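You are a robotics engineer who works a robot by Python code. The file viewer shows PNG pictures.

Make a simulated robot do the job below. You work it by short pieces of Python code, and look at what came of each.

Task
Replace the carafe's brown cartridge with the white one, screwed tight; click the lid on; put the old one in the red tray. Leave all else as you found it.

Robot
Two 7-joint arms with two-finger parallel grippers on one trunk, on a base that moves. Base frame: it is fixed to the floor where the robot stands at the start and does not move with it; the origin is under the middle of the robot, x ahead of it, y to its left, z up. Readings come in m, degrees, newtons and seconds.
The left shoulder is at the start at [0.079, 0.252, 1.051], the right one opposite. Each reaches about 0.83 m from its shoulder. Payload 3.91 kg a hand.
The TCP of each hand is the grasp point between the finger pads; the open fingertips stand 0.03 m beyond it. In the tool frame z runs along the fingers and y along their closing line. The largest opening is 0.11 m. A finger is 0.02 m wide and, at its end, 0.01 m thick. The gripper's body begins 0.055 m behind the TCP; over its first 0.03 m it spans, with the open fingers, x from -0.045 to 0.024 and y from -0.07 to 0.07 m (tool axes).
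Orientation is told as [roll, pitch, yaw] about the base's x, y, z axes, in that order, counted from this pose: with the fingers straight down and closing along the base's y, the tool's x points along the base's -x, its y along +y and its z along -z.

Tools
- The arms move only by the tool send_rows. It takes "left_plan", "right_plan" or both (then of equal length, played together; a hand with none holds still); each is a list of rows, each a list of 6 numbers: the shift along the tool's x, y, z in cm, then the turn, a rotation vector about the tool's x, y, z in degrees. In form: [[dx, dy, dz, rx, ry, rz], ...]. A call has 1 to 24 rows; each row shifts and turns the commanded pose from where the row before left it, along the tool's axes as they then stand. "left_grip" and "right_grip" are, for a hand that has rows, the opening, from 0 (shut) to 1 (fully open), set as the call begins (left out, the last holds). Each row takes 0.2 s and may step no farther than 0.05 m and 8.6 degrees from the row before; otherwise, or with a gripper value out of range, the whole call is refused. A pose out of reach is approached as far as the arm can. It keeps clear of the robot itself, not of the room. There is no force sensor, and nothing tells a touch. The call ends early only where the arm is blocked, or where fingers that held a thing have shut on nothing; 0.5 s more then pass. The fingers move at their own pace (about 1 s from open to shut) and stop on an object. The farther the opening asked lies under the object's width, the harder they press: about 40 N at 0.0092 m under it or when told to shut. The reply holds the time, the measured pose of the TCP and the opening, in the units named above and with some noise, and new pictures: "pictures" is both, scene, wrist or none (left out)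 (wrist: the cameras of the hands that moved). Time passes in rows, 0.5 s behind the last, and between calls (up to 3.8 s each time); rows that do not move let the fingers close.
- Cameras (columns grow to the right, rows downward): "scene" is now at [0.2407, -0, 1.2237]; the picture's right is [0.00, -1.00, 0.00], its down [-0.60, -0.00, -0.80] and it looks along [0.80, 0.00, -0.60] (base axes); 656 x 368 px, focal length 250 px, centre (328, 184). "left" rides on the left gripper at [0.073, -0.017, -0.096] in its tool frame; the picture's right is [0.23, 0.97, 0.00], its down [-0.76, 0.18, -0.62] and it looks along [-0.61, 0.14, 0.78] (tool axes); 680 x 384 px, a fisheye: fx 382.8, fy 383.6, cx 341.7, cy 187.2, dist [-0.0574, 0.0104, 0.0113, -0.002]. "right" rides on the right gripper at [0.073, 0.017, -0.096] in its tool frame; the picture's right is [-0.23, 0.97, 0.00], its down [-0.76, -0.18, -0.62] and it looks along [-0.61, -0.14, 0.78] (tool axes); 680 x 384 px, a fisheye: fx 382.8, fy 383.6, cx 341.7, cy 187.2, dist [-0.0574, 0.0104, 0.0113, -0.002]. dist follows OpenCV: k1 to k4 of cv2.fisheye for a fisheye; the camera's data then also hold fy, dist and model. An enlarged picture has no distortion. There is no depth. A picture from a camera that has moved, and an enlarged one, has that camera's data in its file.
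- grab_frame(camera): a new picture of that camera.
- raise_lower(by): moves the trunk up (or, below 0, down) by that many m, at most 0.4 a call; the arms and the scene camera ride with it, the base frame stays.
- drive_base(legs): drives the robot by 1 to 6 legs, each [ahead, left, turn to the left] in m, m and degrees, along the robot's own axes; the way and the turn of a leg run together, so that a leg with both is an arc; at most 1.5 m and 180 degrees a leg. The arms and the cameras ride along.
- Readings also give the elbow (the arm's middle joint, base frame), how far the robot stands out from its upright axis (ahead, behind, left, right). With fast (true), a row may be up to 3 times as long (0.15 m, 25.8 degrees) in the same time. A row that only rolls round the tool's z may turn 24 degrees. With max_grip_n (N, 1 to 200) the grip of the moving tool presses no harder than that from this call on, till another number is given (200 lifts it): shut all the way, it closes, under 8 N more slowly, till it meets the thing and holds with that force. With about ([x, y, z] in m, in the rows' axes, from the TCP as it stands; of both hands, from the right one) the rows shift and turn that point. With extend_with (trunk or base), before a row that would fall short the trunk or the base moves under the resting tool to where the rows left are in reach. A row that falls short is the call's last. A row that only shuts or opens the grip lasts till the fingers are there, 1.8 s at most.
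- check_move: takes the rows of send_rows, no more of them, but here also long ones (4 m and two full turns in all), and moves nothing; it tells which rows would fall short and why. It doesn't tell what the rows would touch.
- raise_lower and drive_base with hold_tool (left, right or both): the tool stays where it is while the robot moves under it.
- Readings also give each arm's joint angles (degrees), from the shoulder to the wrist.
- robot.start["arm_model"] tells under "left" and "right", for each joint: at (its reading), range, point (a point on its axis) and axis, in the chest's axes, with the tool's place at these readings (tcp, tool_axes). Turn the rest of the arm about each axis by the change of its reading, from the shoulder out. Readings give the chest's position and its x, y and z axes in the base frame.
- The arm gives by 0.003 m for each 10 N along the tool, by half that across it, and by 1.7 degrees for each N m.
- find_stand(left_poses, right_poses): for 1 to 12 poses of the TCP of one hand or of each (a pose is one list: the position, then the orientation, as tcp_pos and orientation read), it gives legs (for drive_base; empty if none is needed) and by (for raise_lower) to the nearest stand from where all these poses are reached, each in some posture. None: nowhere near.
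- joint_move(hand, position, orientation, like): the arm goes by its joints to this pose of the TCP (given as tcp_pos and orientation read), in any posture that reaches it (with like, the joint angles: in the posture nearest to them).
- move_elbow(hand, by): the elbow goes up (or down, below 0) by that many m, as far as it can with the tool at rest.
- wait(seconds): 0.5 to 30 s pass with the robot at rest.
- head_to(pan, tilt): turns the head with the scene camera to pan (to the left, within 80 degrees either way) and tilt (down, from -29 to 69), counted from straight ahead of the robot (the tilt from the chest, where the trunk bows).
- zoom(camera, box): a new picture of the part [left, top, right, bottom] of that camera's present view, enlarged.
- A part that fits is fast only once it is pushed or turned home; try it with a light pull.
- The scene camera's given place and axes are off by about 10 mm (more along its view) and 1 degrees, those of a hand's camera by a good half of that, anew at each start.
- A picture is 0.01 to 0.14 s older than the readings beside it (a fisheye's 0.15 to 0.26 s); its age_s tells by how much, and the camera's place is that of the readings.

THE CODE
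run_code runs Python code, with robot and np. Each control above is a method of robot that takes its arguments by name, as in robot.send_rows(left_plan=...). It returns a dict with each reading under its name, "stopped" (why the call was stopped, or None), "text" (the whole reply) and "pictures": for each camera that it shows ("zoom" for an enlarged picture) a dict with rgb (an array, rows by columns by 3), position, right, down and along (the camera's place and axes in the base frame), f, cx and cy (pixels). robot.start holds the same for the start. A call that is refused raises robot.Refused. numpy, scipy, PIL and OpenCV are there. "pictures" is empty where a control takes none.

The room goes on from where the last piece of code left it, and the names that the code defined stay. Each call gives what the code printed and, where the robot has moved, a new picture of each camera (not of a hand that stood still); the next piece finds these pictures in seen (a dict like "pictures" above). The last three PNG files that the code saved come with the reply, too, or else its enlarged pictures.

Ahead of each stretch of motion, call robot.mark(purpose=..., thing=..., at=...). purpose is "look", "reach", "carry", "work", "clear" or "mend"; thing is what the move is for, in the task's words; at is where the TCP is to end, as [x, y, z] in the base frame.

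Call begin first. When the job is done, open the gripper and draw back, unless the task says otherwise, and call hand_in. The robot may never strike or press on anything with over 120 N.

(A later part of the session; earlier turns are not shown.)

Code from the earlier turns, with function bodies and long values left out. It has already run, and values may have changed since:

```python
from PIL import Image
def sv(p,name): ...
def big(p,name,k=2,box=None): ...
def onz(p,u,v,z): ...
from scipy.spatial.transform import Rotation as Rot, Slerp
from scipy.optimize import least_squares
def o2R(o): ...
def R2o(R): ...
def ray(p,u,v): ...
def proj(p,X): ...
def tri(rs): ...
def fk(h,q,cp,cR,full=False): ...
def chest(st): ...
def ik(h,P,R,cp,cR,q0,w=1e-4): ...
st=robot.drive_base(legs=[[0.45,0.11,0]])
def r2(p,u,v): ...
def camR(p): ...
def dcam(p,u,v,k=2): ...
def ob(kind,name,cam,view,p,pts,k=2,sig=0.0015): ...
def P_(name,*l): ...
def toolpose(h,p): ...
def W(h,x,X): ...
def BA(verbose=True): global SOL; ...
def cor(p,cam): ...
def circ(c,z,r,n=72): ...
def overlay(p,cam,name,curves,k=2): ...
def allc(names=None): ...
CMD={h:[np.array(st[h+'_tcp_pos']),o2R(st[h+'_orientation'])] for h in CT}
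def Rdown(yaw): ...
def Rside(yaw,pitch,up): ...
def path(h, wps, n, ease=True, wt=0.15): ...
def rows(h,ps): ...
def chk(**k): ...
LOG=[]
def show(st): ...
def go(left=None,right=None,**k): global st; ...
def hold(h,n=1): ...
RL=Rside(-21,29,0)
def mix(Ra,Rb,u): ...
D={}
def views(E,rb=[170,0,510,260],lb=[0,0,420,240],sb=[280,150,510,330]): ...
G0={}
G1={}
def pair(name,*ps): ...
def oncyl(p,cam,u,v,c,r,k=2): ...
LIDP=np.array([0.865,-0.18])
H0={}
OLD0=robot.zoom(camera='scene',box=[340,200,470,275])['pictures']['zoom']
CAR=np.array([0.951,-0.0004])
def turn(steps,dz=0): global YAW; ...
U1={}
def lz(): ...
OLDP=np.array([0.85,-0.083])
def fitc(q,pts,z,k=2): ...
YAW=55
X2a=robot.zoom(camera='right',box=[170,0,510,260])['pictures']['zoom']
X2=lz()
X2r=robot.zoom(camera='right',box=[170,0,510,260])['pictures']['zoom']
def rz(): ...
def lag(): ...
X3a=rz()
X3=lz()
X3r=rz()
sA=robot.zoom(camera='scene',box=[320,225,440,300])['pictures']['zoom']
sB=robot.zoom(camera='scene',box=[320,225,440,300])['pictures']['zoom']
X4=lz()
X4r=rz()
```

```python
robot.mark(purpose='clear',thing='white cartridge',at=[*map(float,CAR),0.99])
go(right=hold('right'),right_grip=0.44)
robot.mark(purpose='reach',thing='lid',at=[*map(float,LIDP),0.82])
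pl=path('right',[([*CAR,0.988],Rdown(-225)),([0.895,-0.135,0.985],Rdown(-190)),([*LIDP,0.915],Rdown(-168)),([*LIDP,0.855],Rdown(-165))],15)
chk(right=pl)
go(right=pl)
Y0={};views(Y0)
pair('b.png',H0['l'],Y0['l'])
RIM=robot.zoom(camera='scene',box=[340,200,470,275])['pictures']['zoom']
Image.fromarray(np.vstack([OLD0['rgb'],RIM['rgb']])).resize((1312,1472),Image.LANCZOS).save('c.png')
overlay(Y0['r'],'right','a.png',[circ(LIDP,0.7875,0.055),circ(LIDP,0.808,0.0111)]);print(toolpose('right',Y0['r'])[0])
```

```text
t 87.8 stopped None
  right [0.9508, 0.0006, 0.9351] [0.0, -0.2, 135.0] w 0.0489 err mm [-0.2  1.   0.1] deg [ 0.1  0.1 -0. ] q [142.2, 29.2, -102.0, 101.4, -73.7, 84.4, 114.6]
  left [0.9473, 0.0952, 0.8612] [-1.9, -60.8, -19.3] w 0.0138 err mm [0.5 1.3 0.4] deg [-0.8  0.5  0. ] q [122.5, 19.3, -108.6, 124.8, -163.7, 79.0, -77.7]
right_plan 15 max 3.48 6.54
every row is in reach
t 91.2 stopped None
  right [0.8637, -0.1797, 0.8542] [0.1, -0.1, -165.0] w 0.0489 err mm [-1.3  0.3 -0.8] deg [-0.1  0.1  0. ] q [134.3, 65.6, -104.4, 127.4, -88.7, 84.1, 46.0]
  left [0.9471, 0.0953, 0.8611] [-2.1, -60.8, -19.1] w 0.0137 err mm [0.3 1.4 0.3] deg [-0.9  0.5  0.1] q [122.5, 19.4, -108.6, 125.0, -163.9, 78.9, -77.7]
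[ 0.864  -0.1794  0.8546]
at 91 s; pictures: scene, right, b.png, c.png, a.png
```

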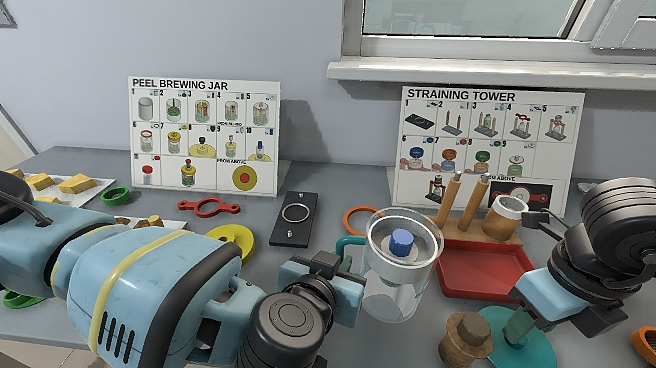

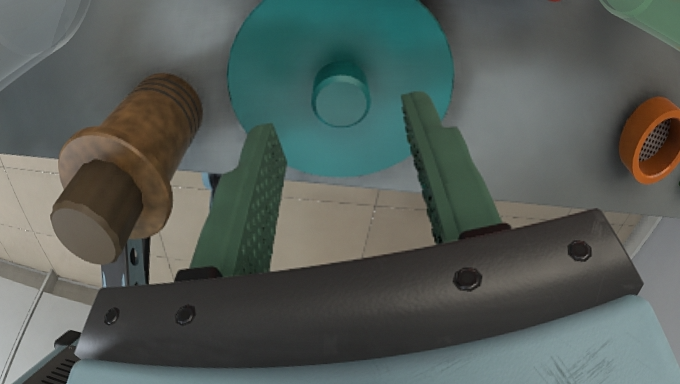

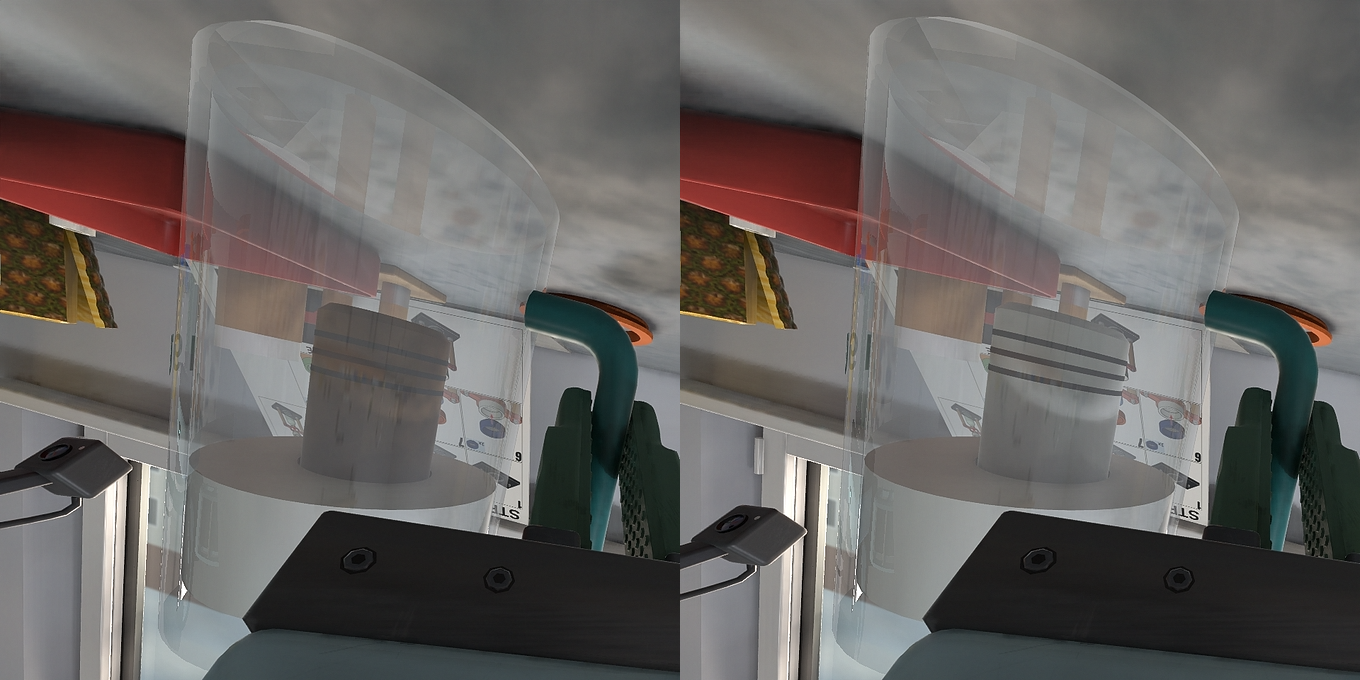

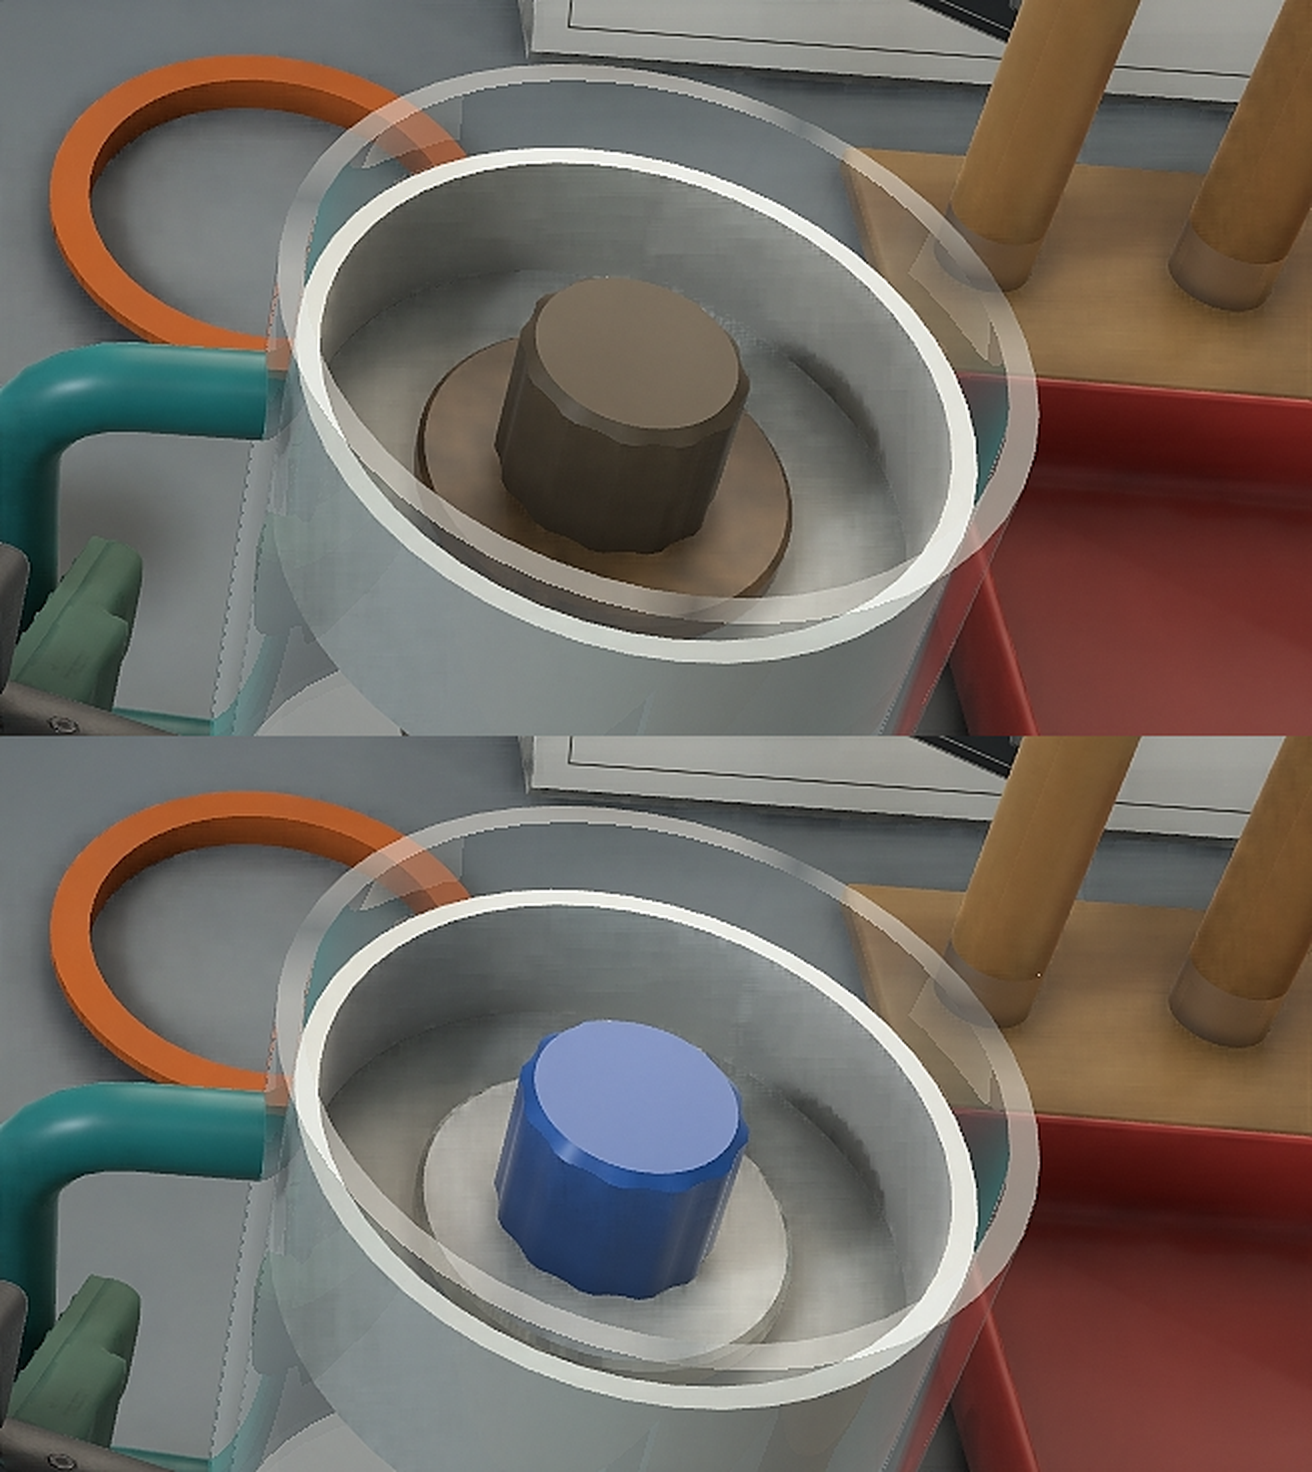

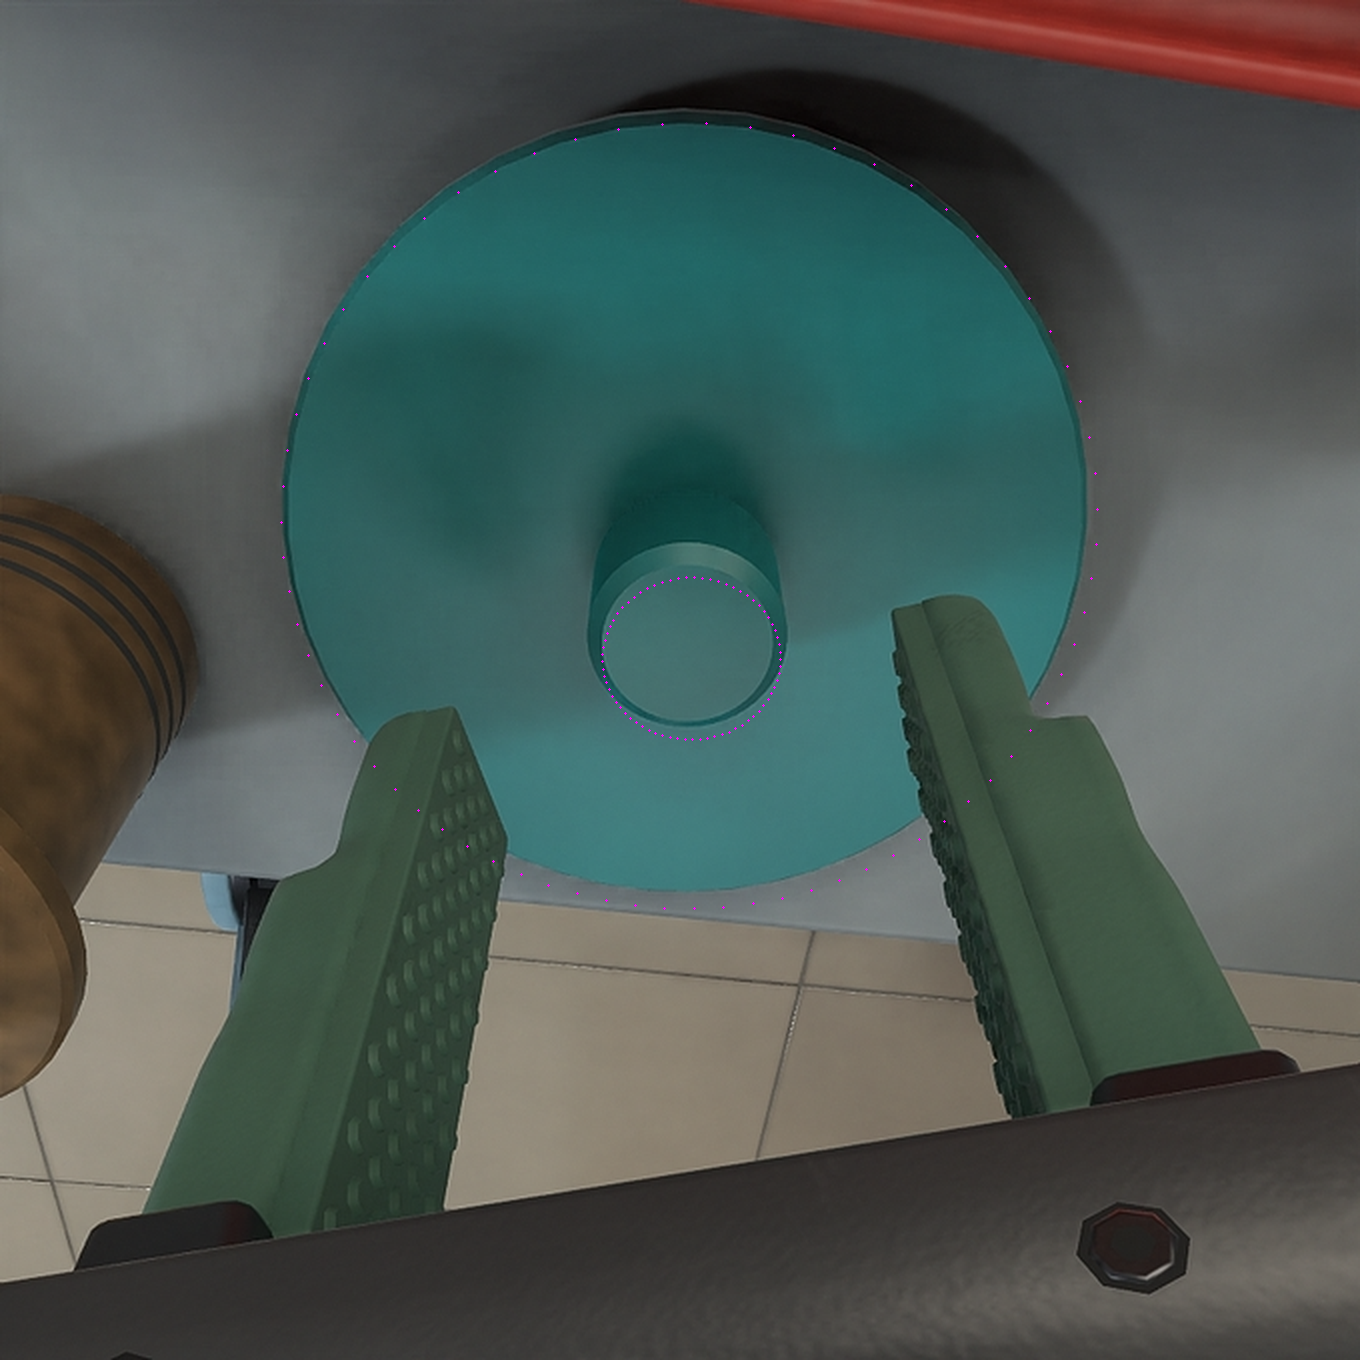

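```python
def fit3(q,pts,r,z0,k=2):
    def f(c):
        X=np.array([onz(q,u/k,v/k,c[2])[:2] for u,v in pts]);return np.linalg.norm(X-c[:2],axis=1)-r
    return least_squares(f,[*fitc(q,pts,z0,k)[:2],z0]).x
a=fit3(cor(Y0['r'],'right'),[(288,495),(1082,495),(685,124),(685,891),(395,252),(975,252)],0.055,0.785);print(a,a-toolpose('right',Y0['r'])[0])
b=fit3(cor(D['r'],'right'),[(291,600),(1077,600),(685,998),(685,232),(395,363),(975,363)],0.055,0.94);print(b,b-toolpose('right',D['r'])[0],Y0['r']['f'],D['r']['f'])
c=fit3(cor(G1['r'],'right'),[(101,305),(585,305),(343,527),(343,90)],0.055,0.98,1);print(c,c-toolpose('right',G1['r'])[0])
print(fitc(cor(OLD0,'scene'),[(560,148),(296,340),(725,663),(977,480)],0.923),fitc(cor(RIM,'scene'),[(560,890-736),(294,1085-736),(725,1409-736),(977,1225-736)],0.923))
```

```text
[ 0.864  -0.1795  0.7817] [-0.     -0.0001 -0.0729]
[ 0.9516 -0.0003  0.9412] [-0.0002 -0.0007 -0.0738] 630.8 630.8
[ 0.9513 -0.0012  0.9818] [-0.0002  0.0002 -0.0334]
[ 0.9514 -0.0012  0.0506] [ 0.9499 -0.0006  0.0506]
at 91 s; pictures: none, as the robot has not moved
```

```python
go(right=path('right',[([0.8651,-0.1803,0.8153],Rdown(-165))],5))
go(right=hold('right'),right_grip=0)
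assert 0.022<st['right_grip_width']<0.028
CAR2=np.array([0.9498,-0.0004])
robot.mark(purpose='carry',thing='lid',at=[*map(float,CAR2),0.975])
pl=path('right',[([0.866,-0.184,0.93],Rdown(-140)),([0.89,-0.125,1.01],Rdown(-105)),([0.945,-0.012,1.008],Rdown(-65)),([*CAR2,0.99],Rdown(-60))],18)
chk(right=pl)
go(right=pl)
Y1={};views(Y1,sb=[335,190,485,275]);pair('a.png',G0['r'],Y1['r']);big(Y1['s'],'b.png')
overlay(Y1['s'],'scene','b.png',[circ([0.9499,-0.0006],0.957,0.055),circ([0.9499,-0.0006],0.938,0.055)])
```

```text
t 92.5 stopped None
  right [0.8647, -0.1793, 0.818] [0.1, 0.0, -165.1] w 0.0488 err mm [-0.4  1.   2.7] deg [-0.1 -0.  -0.1] q [129.3, 65.1, -106.2, 126.7, -94.0, 80.1, 46.4]
  left [0.947, 0.0952, 0.8612] [-2.0, -60.9, -19.4] w 0.0137 err mm [0.2 1.3 0.4] deg [-0.9  0.4 -0.1] q [122.5, 19.4, -108.6, 124.9, -163.9, 78.9, -77.7]
t 93.3 stopped None
  right [0.8646, -0.1795, 0.8182] [0.1, 0.1, -165.1] w 0.0243 err mm [-0.5  0.8  2.9] deg [-0.1 -0.1 -0.1] q [129.3, 65.2, -106.1, 126.7, -94.0, 80.2, 46.4]
  left [0.947, 0.0953, 0.8611] [-2.1, -60.9, -19.3] w 0.0137 err mm [0.2 1.4 0.3] deg [-0.9  0.4 -0.1] q [122.5, 19.4, -108.6, 124.9, -163.9, 78.9, -77.6]
right_plan 18 max 2.68 7.7
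every row is in reach
t 97.3 stopped None
  right [0.9494, -0.0011, 0.9906] [0.1, 0.0, -60.2] w 0.0243 err mm [-0.4 -0.7  0.6] deg [ 0.  -0.1 -0.2] q [139.3, 29.3, -89.2, 98.9, -74.5, 96.4, -49.4]
  left [0.9472, 0.0951, 0.8611] [-2.1, -60.8, -19.1] w 0.0137 err mm [0.4 1.2 0.3] deg [-0.9  0.5  0.1] q [122.7, 19.3, -108.9, 124.9, -163.9, 78.8, -77.3]
at 97 s; pictures: scene, right, a.png, b.png
```

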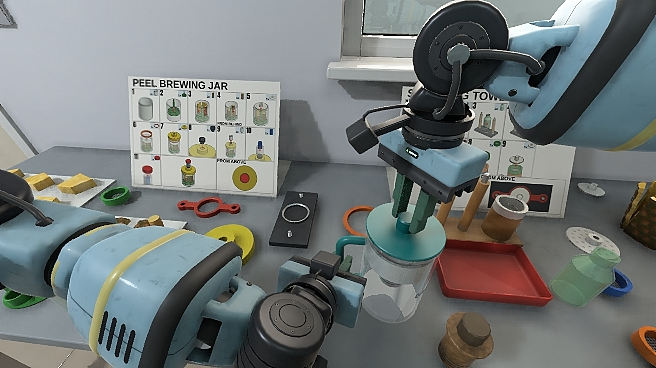

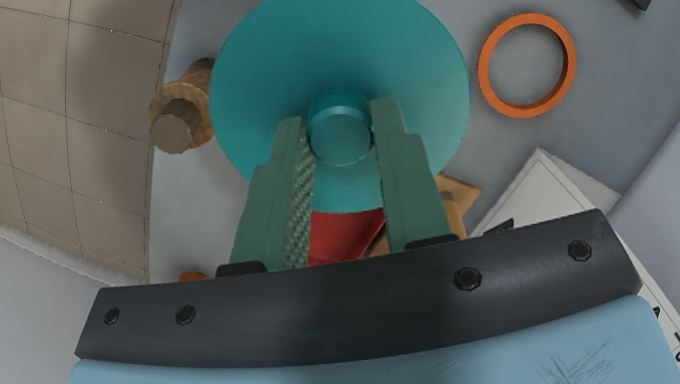

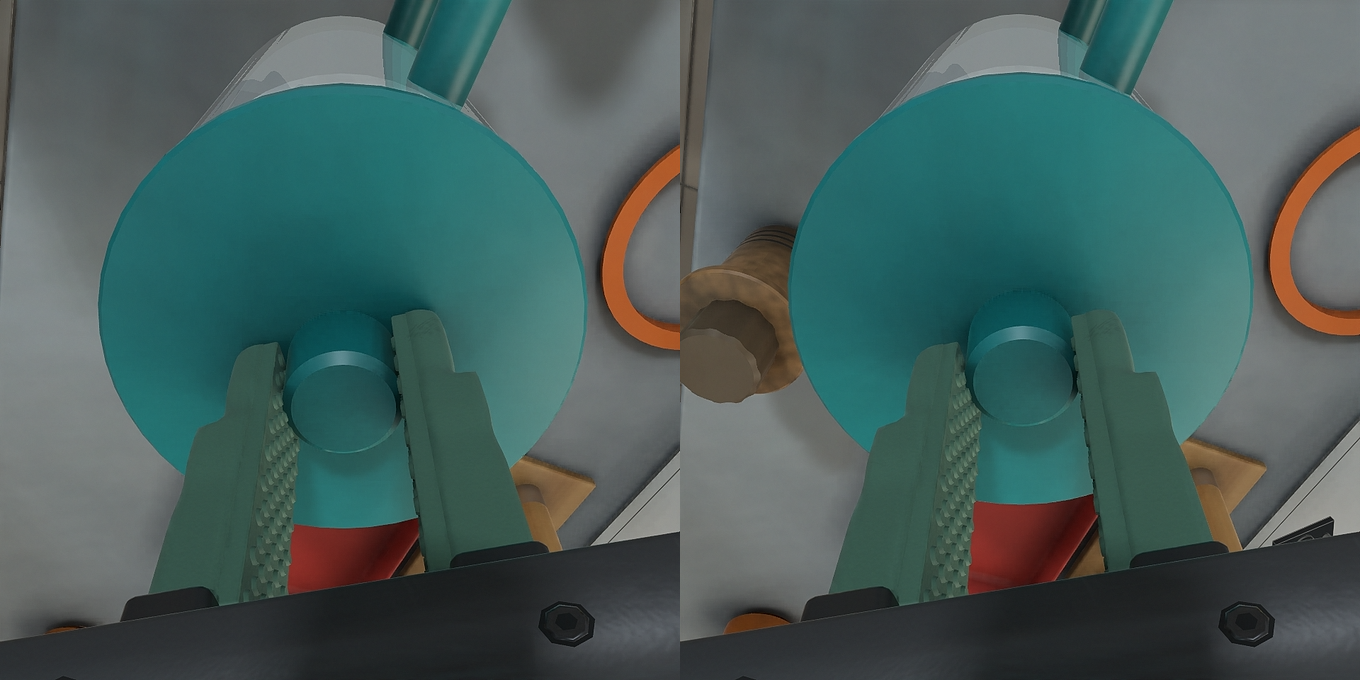

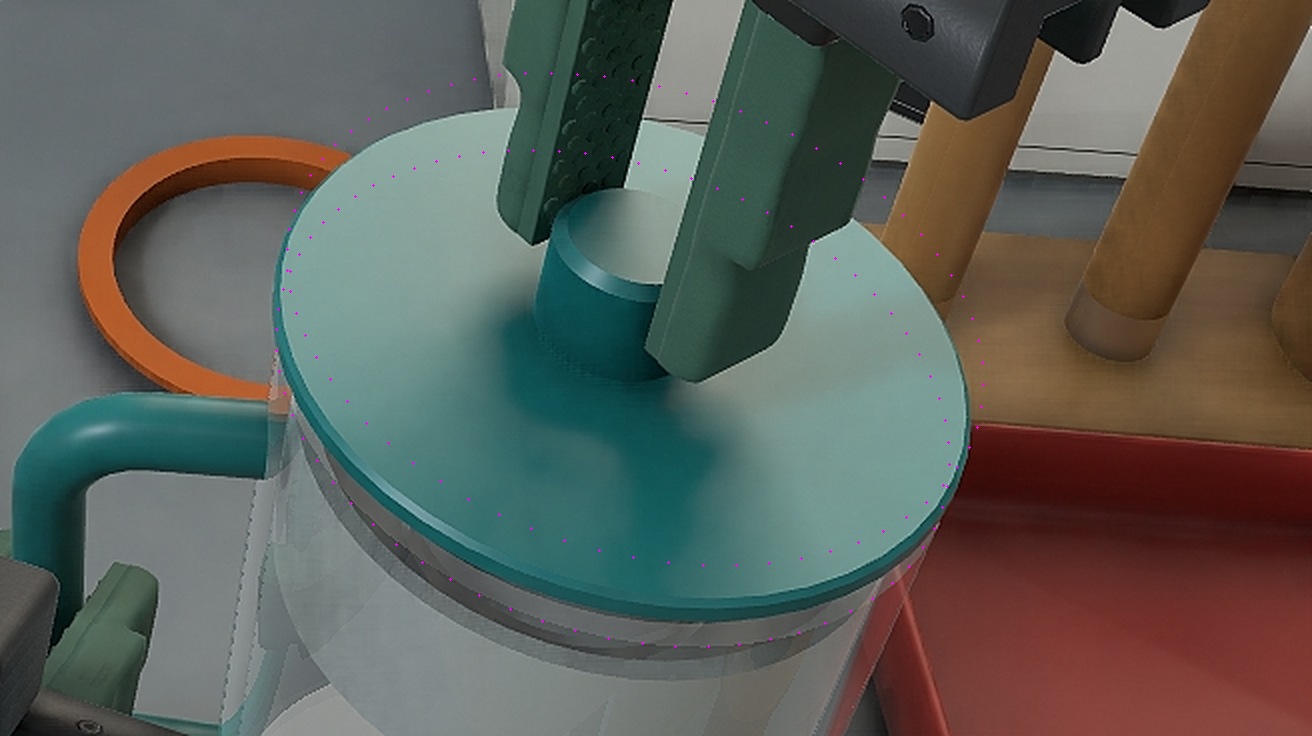

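```python
for x,c in LOG[-5:]: print(x['t'],fk('right',x['right_joint angles'],*chest(x))[0],x['right_tcp_pos'],c['right'][0],x['chest position'])
x,c=LOG[5];print(x['t'],fk('right',x['right_joint angles'],*chest(x))[0],x['right_tcp_pos'],c['right'][0])
Pt=toolpose('right',Y1['r'])[0]
c=fit3(cor(Y1['r'],'right'),[(111,288),(571,288),(341,503),(341,79)],0.055,0.95,1);print(c,c-Pt)
cS=fit3(cor(Y1['s'],'scene'),[(281,290),(330,430),(480,548),(690,597),(880,560),(965,420),(900,265),(400,128),(500,109)],0.055,0.95);print(cS)
overlay(Y1['r'],'right','a.png',[circ(c,c[2],0.055),circ(c,c[2]+0.0207,0.0111),circ(c,c[2],0.013),circ(c,0.776,0.055),circ(c,0.885,0.0505)])
overlay(Y1['s'],'scene','b.png',[circ(cS,cS[2],0.055),circ(cS,cS[2]+0.0207,0.0111),circ(cS,0.938,0.055),circ(cS,0.923,0.0505)])
u3=robot.zoom(camera='left',box=[0,270,110,384])['pictures']['zoom'];big(u3,'c.png',1)
```

```text
87.8 [0.9506 0.0006 0.9362] [0.9508, 0.0006, 0.9351] [ 0.951  -0.0004  0.935 ] [0.5113, 0.1117, 1.0628]
91.2 [ 0.8634 -0.1791  0.8554] [0.8637, -0.1797, 0.8542] [ 0.865 -0.18   0.855] [0.5114, 0.1117, 1.0625]
92.5 [ 0.8636 -0.1791  0.817 ] [0.8647, -0.1793, 0.818] [ 0.8651 -0.1803  0.8153] [0.5112, 0.1117, 1.0625]
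93.3 [ 0.8637 -0.1795  0.8175] [0.8646, -0.1795, 0.8182] [ 0.8651 -0.1803  0.8153] [0.5112, 0.1119, 1.0625]
97.3 [ 0.949  -0.0004  0.9908] [0.9494, -0.0011, 0.9906] [ 0.9498 -0.0004  0.99  ] [0.5114, 0.1116, 1.0627]
15.0 [ 0.8647 -0.1807  0.8219] [0.8642, -0.1803, 0.8208] [ 0.865 -0.18   0.82 ]
[ 0.9501 -0.0003  0.9477] [-0.0006  0.0006 -0.0432]
[0.9499 0.0001 0.9489]
at 97 s; pictures: a.png, b.png, c.png
```

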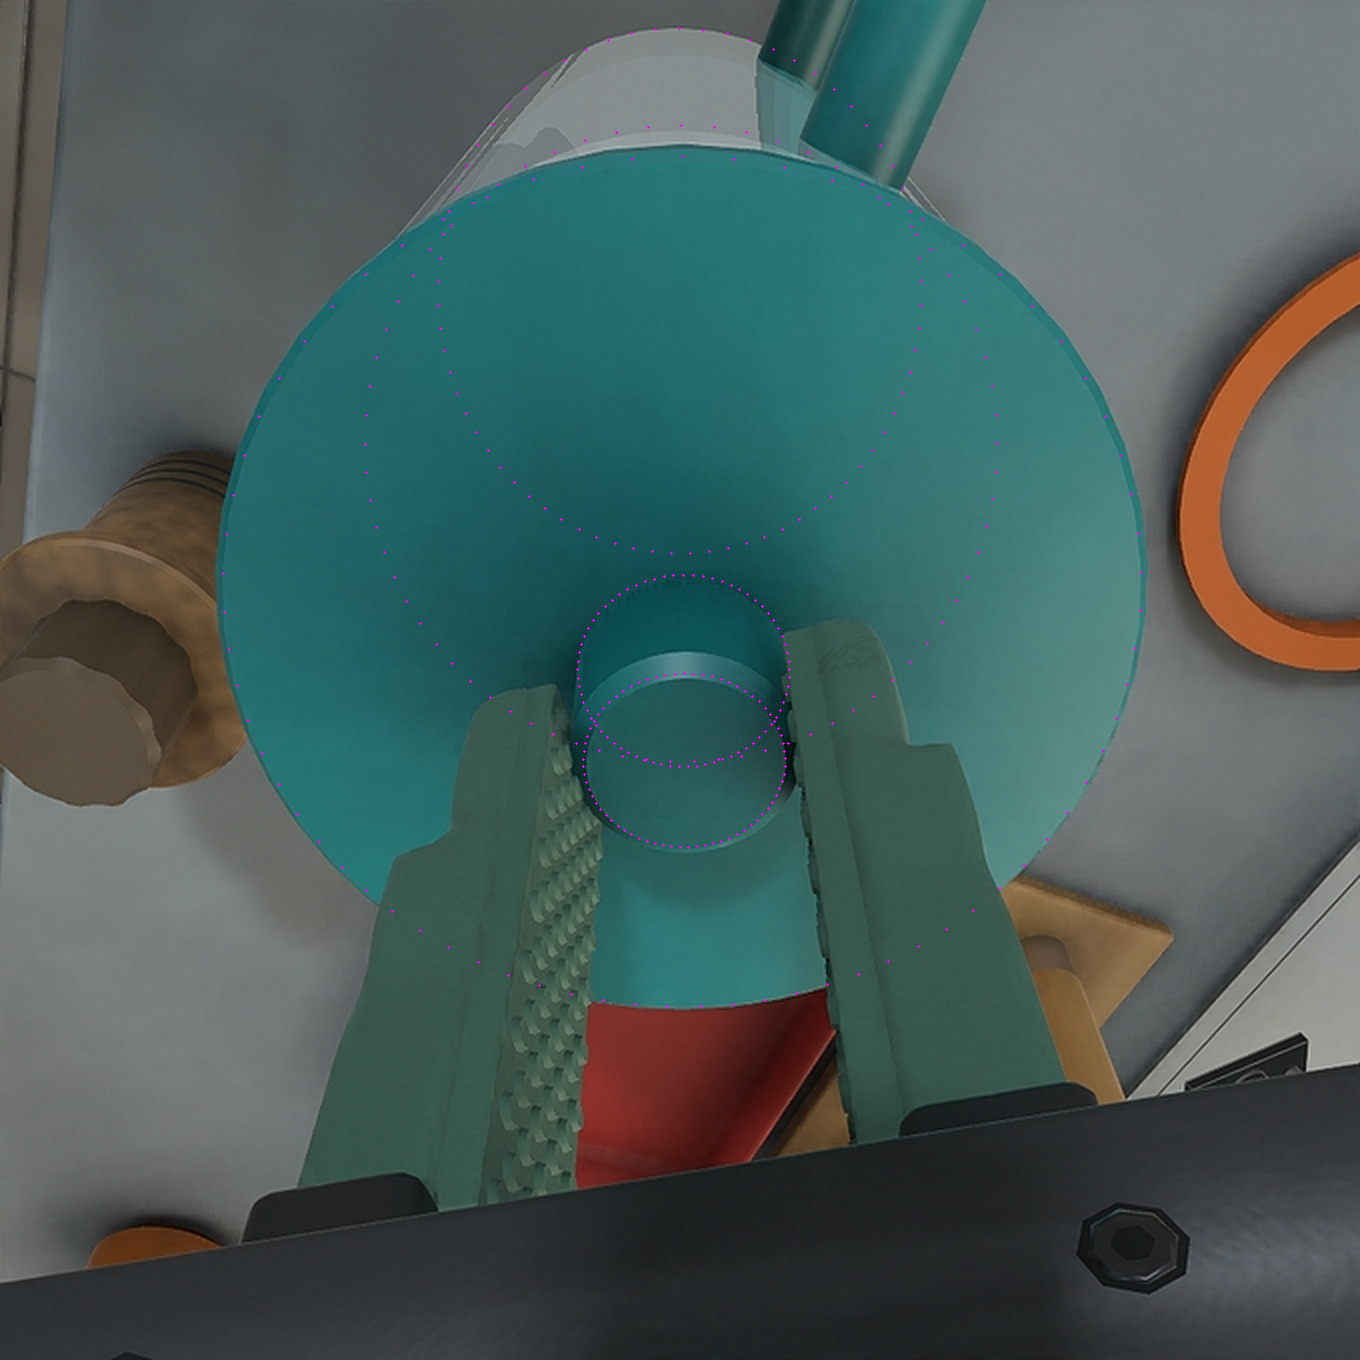

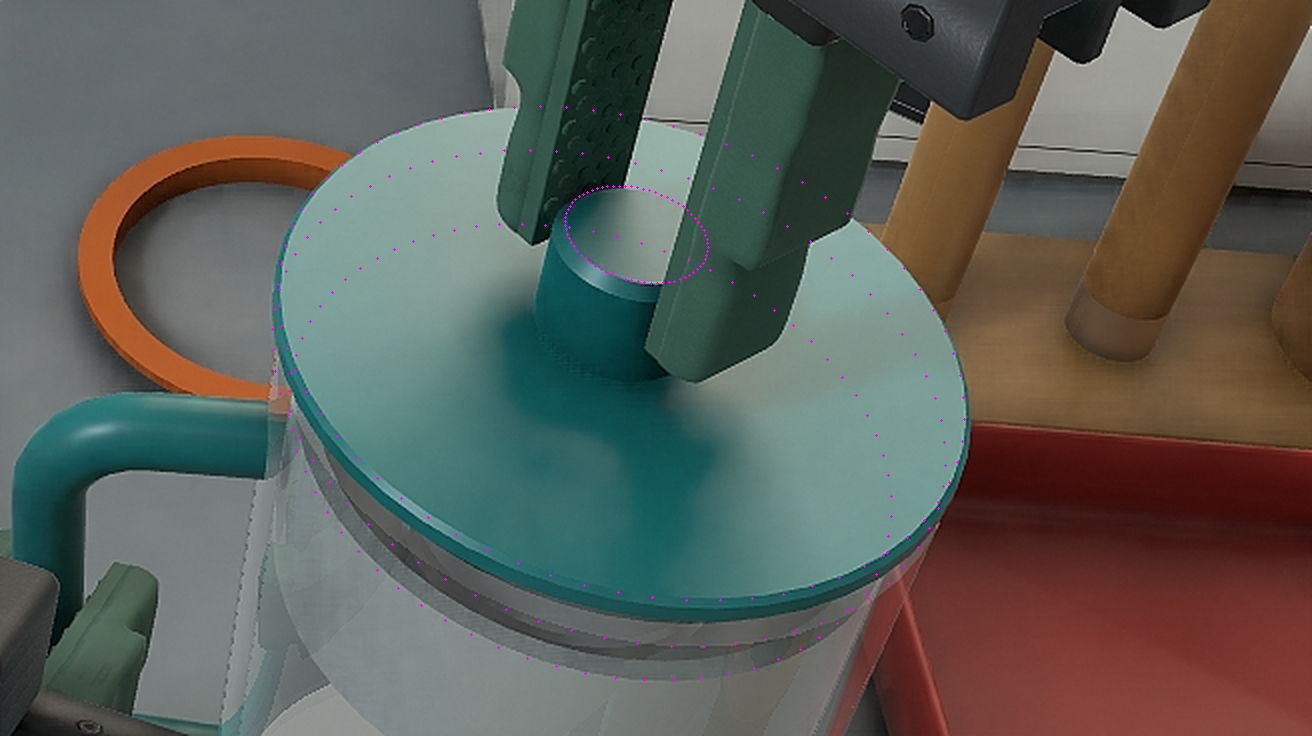

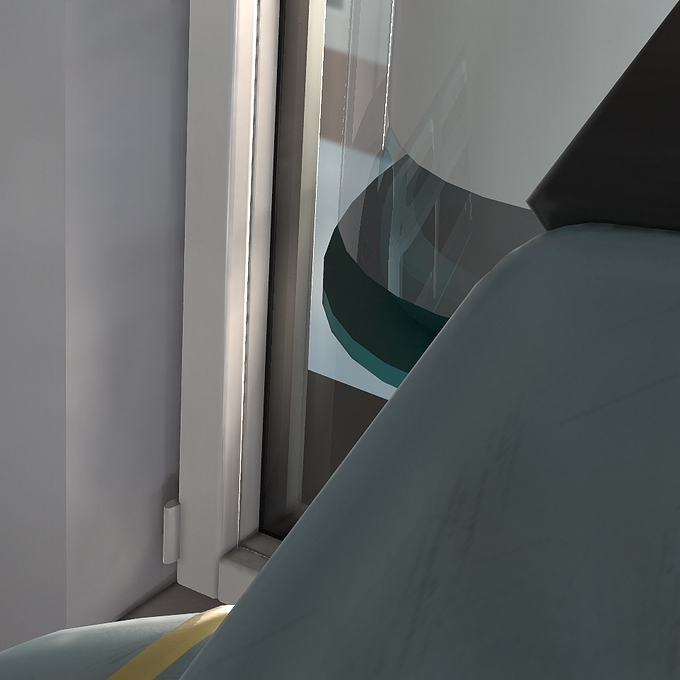

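```python
def lidz(): return robot.zoom(camera='left',box=[0,270,110,384])['pictures']['zoom']
robot.mark(purpose='work',thing='lid',at=[*map(float,CAR2),0.975])
go(right=[(np.r_[CAR2+[0,-0.0003],z],Rdown(-60)) for z in(0.987,0.984,0.981,0.978,0.9755,0.974)])
Y2={};views(Y2,sb=[335,190,485,275]);Y2['z']=lidz()
pair('a.png',Y1['r'],Y2['r']);pair('c.png',G0['l'],Y2['l'])
overlay(Y2['s'],'scene','b.png',[circ([0.9499,-0.0006],0.9416,0.055)])
```

```text
t 98.6 stopped None
  right [0.9491, -0.0004, 0.9834] [0.3, -0.1, -60.2] w 0.0243 err mm [-0.7  0.3  9.4] deg [ 0.1 -0.3 -0.2] q [138.6, 29.5, -89.4, 99.5, -75.4, 95.8, -49.1]
  left [0.9476, 0.0943, 0.8603] [-2.9, -60.7, -18.5] w 0.0137 err mm [ 0.8  0.4 -0.5] deg [-1.2  0.8 -0. ] q [122.5, 19.4, -108.9, 124.8, -163.9, 78.6, -77.2]
at 99 s; pictures: scene, right, a.png, c.png, b.png
```

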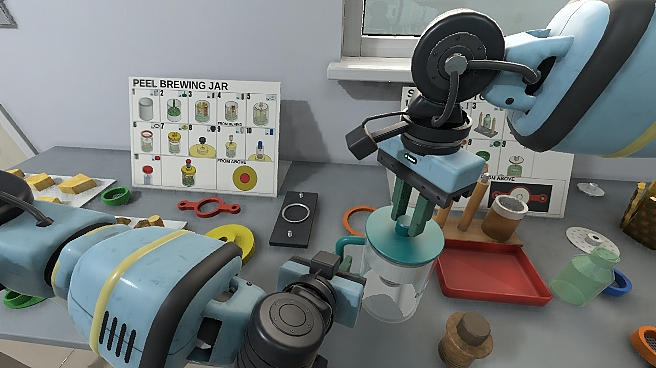

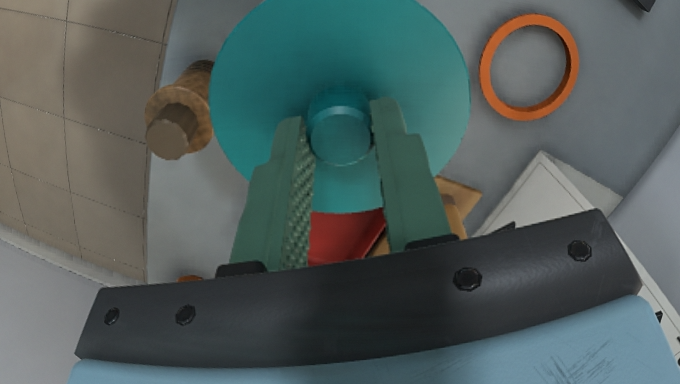

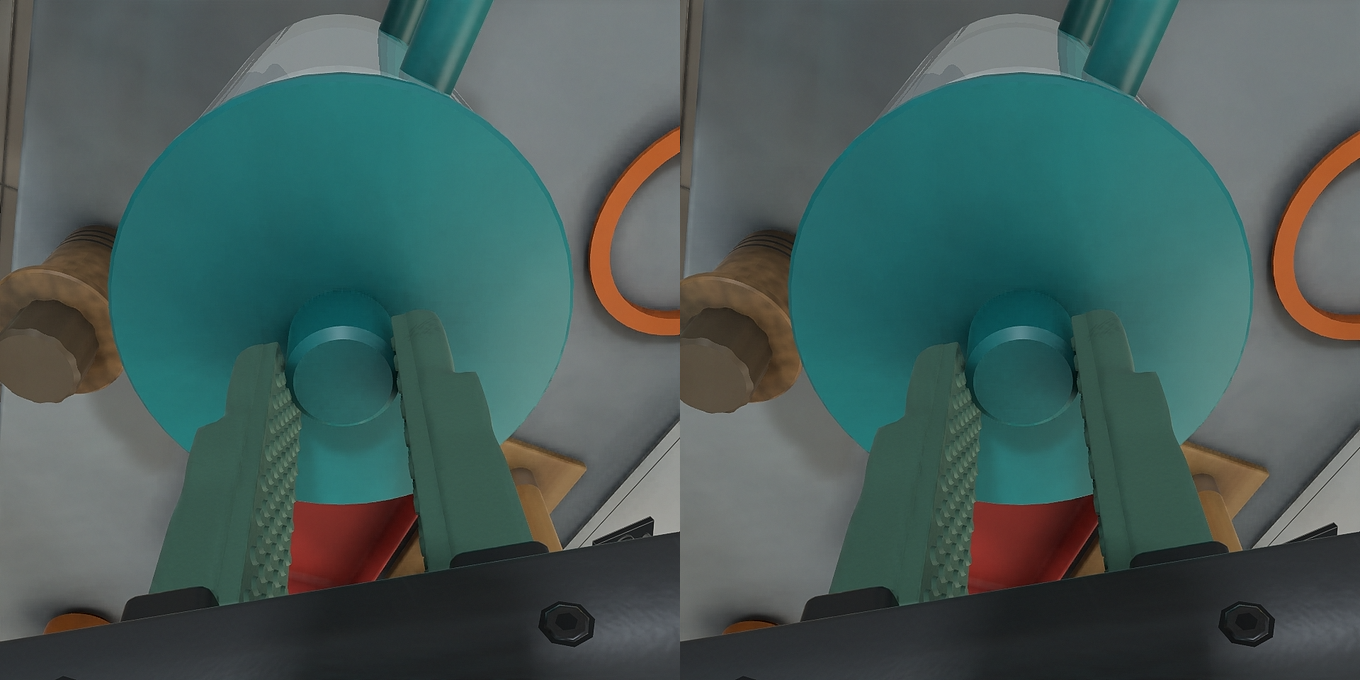

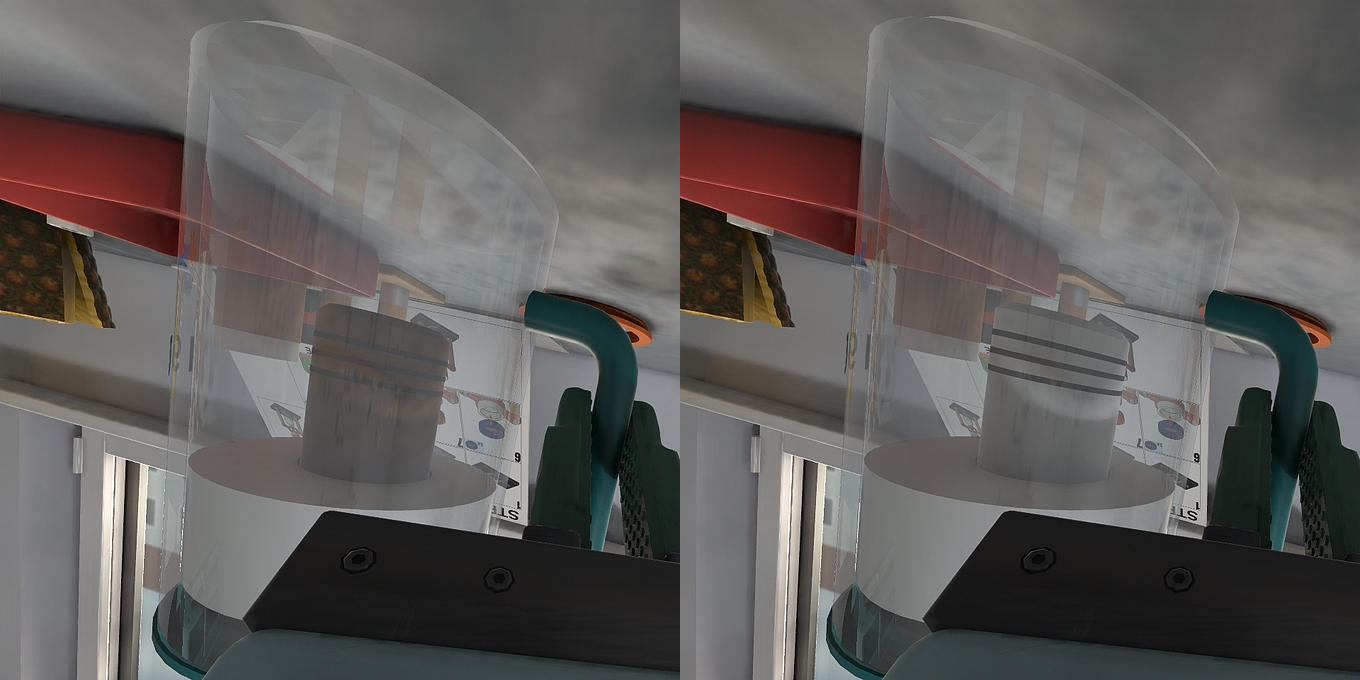

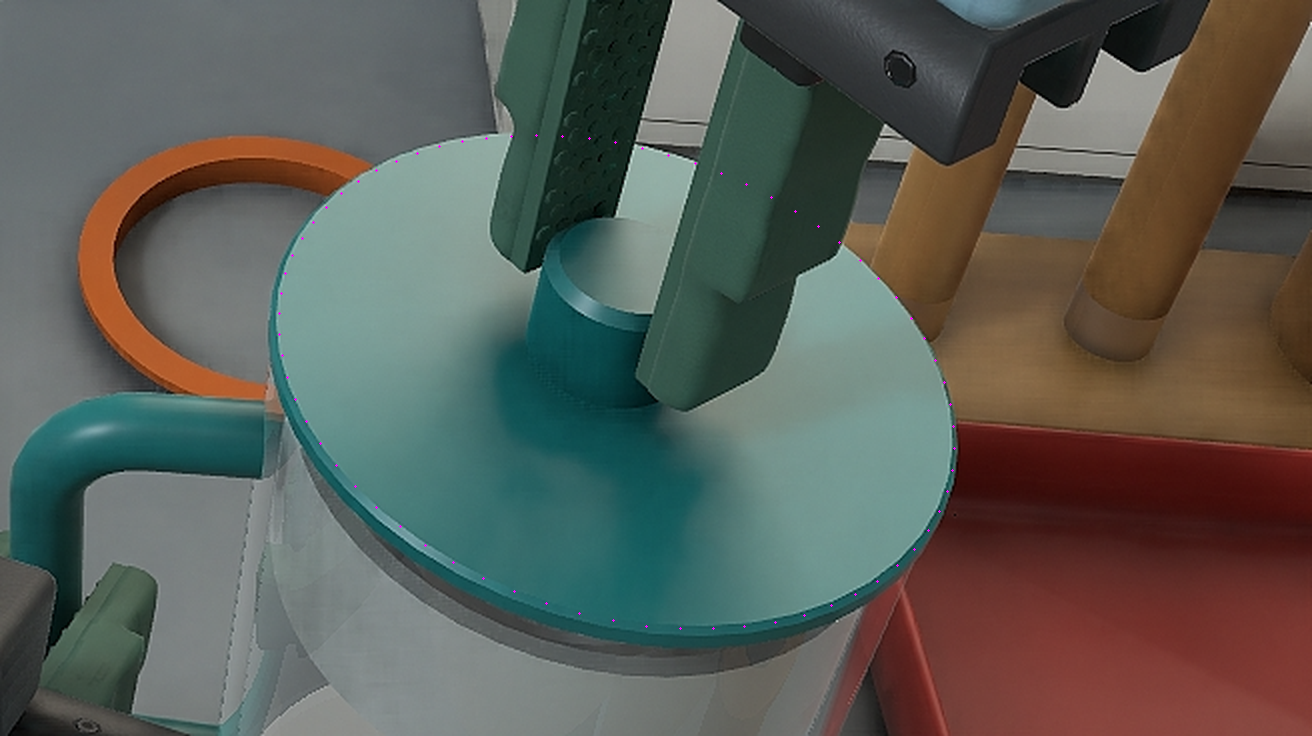

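```python
go(right=[(np.r_[CAR2+[0,-0.0003],z],Rdown(-60)) for z in(0.979,0.983,0.985,0.9858)])
Y3={};views(Y3,sb=[335,190,485,275]);Y3['z']=lidz()
pair('a.png',Y2['z'],Y3['z']);pair('b.png',Y2['s'],Y3['s'])
```

```text
t 99.5 stopped None
  right [0.9491, -0.002, 0.9829] [0.3, 0.0, -60.3] w 0.0243 err mm [-0.7 -1.3 -2.9] deg [ 0.1 -0.3 -0.3] q [138.6, 29.6, -89.2, 99.6, -75.3, 95.9, -49.0]
  left [0.9477, 0.0941, 0.8607] [-2.4, -60.7, -19.0] w 0.0137 err mm [ 0.9  0.2 -0.1] deg [-1.   0.7 -0.1] q [122.7, 19.4, -108.8, 124.9, -163.7, 78.8, -77.3]
at 100 s; pictures: scene, a.png, b.png
```

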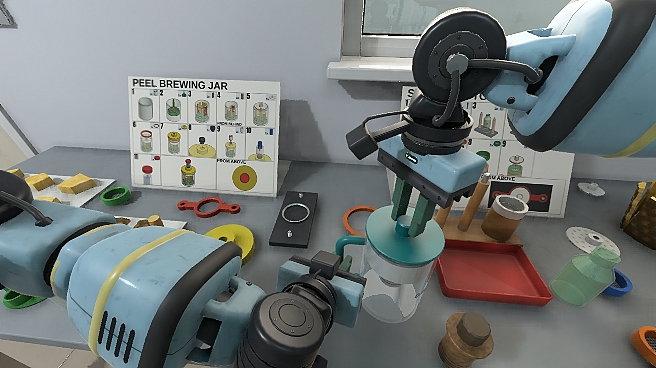

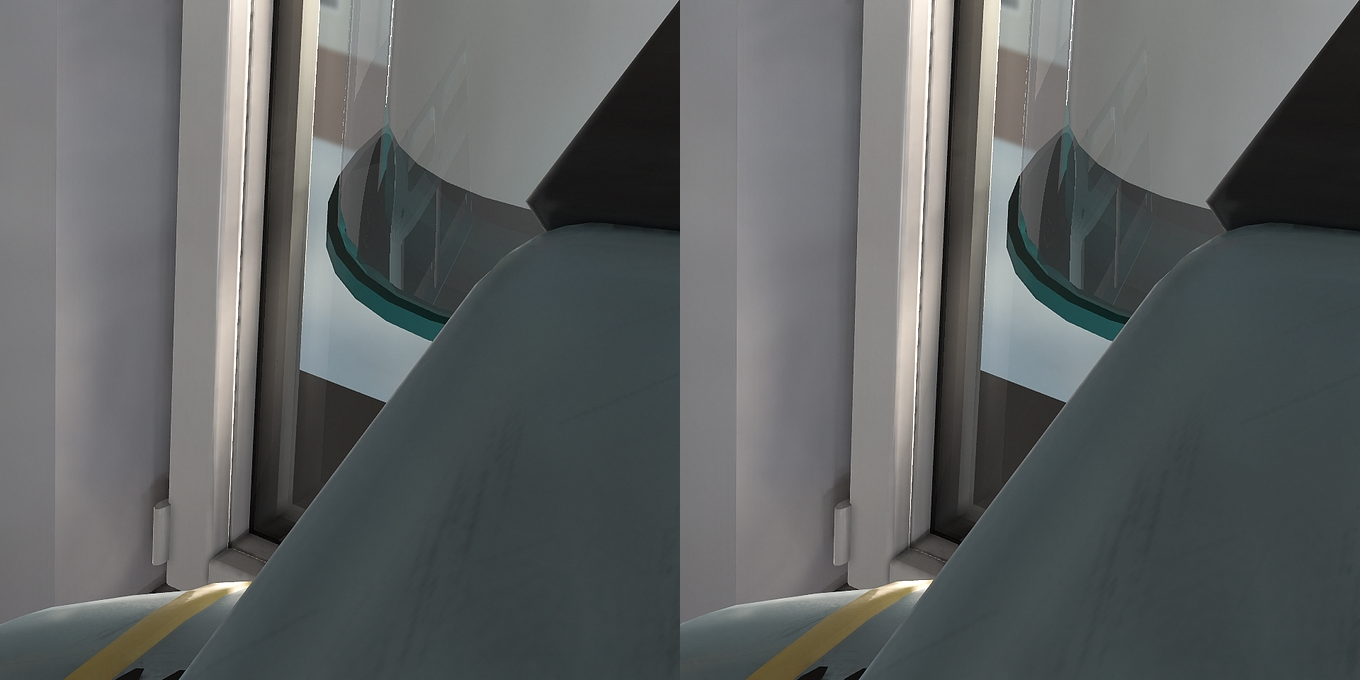

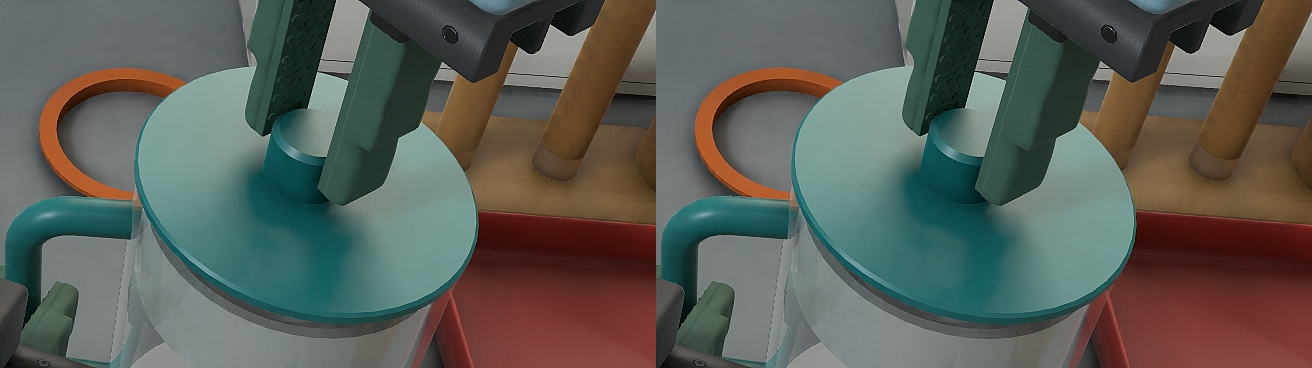

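```python
robot.mark(purpose='clear',thing='lid and carafe',at=[*map(float,CAR2),1.01])
go(right=[(np.r_[CAR2+[0,-0.0003],0.9835],Rdown(-60))]*3,left=hold('left',3),right_grip=0.46,left_grip=0.3)
assert st['right_grip_width']>0.045 and st['left_grip_width']>0.028
robot.mark(purpose='reach',thing='old brown cartridge',at=[*map(float,OLDP),0.88])
pL=path('left',[(CMD['left'][0]-0.06*RL[:,2],RL),([0.905,0.195,0.97],mix(Rdown(0),RL,0.7))],16)
pR=path('right',[([*CAR2,1.01],Rdown(-55)),([0.865,-0.072,1.0],Rdown(15)),([*OLDP,0.925],Rdown(40))],16)
chk(left=pL,right=pR)
go(left=pL,right=pR)
Z0={};views(Z0,sb=[330,195,600,368])
overlay(Z0['r'],'right','a.png',[circ(OLDP,0.874,0.0146),circ(OLDP,0.8455,0.0282)]);big(Z0['s'],'b.png');print(toolpose('right',Z0['r'])[0])
```

```text
t 100.3 stopped None
  right [0.9495, -0.0019, 0.9825] [-0.2, 0.1, -60.3] w 0.0505 err mm [-0.3 -1.2 -1. ] deg [-0.   0.2 -0.3] q [138.4, 29.5, -89.2, 99.2, -75.0, 96.1, -49.2]
  left [0.9476, 0.0938, 0.8608] [-0.2, -60.9, -20.9] w 0.0324 err mm [ 0.8 -0.1  0. ] deg [-0.1  0.1 -0.1] q [122.9, 18.9, -109.1, 124.8, -163.6, 79.4, -77.8]
left_plan 16 max 1.49 2.06
right_plan 16 max 2.48 7.72
every row is in reach
t 104.0 stopped None
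  right [0.8489, -0.0825, 0.925] [0.2, 0.1, 40.0] w 0.0505 err mm [-1.1  0.5  0. ] deg [ 0.1  0.2 -0. ] q [127.1, 49.9, -81.9, 128.5, -80.6, 97.0, -140.7]
  left [0.9068, 0.1953, 0.9707] [-2.9, -42.9, -12.7] w 0.0324 err mm [1.8 0.3 0.7] deg [ 0.2 -0.2  0.2] q [137.0, 37.5, -91.0, 137.2, -119.8, 82.5, -90.4]
[ 0.8508 -0.0832  0.925 ]
at 104 s; pictures: scene, right, left, a.png, b.png
```

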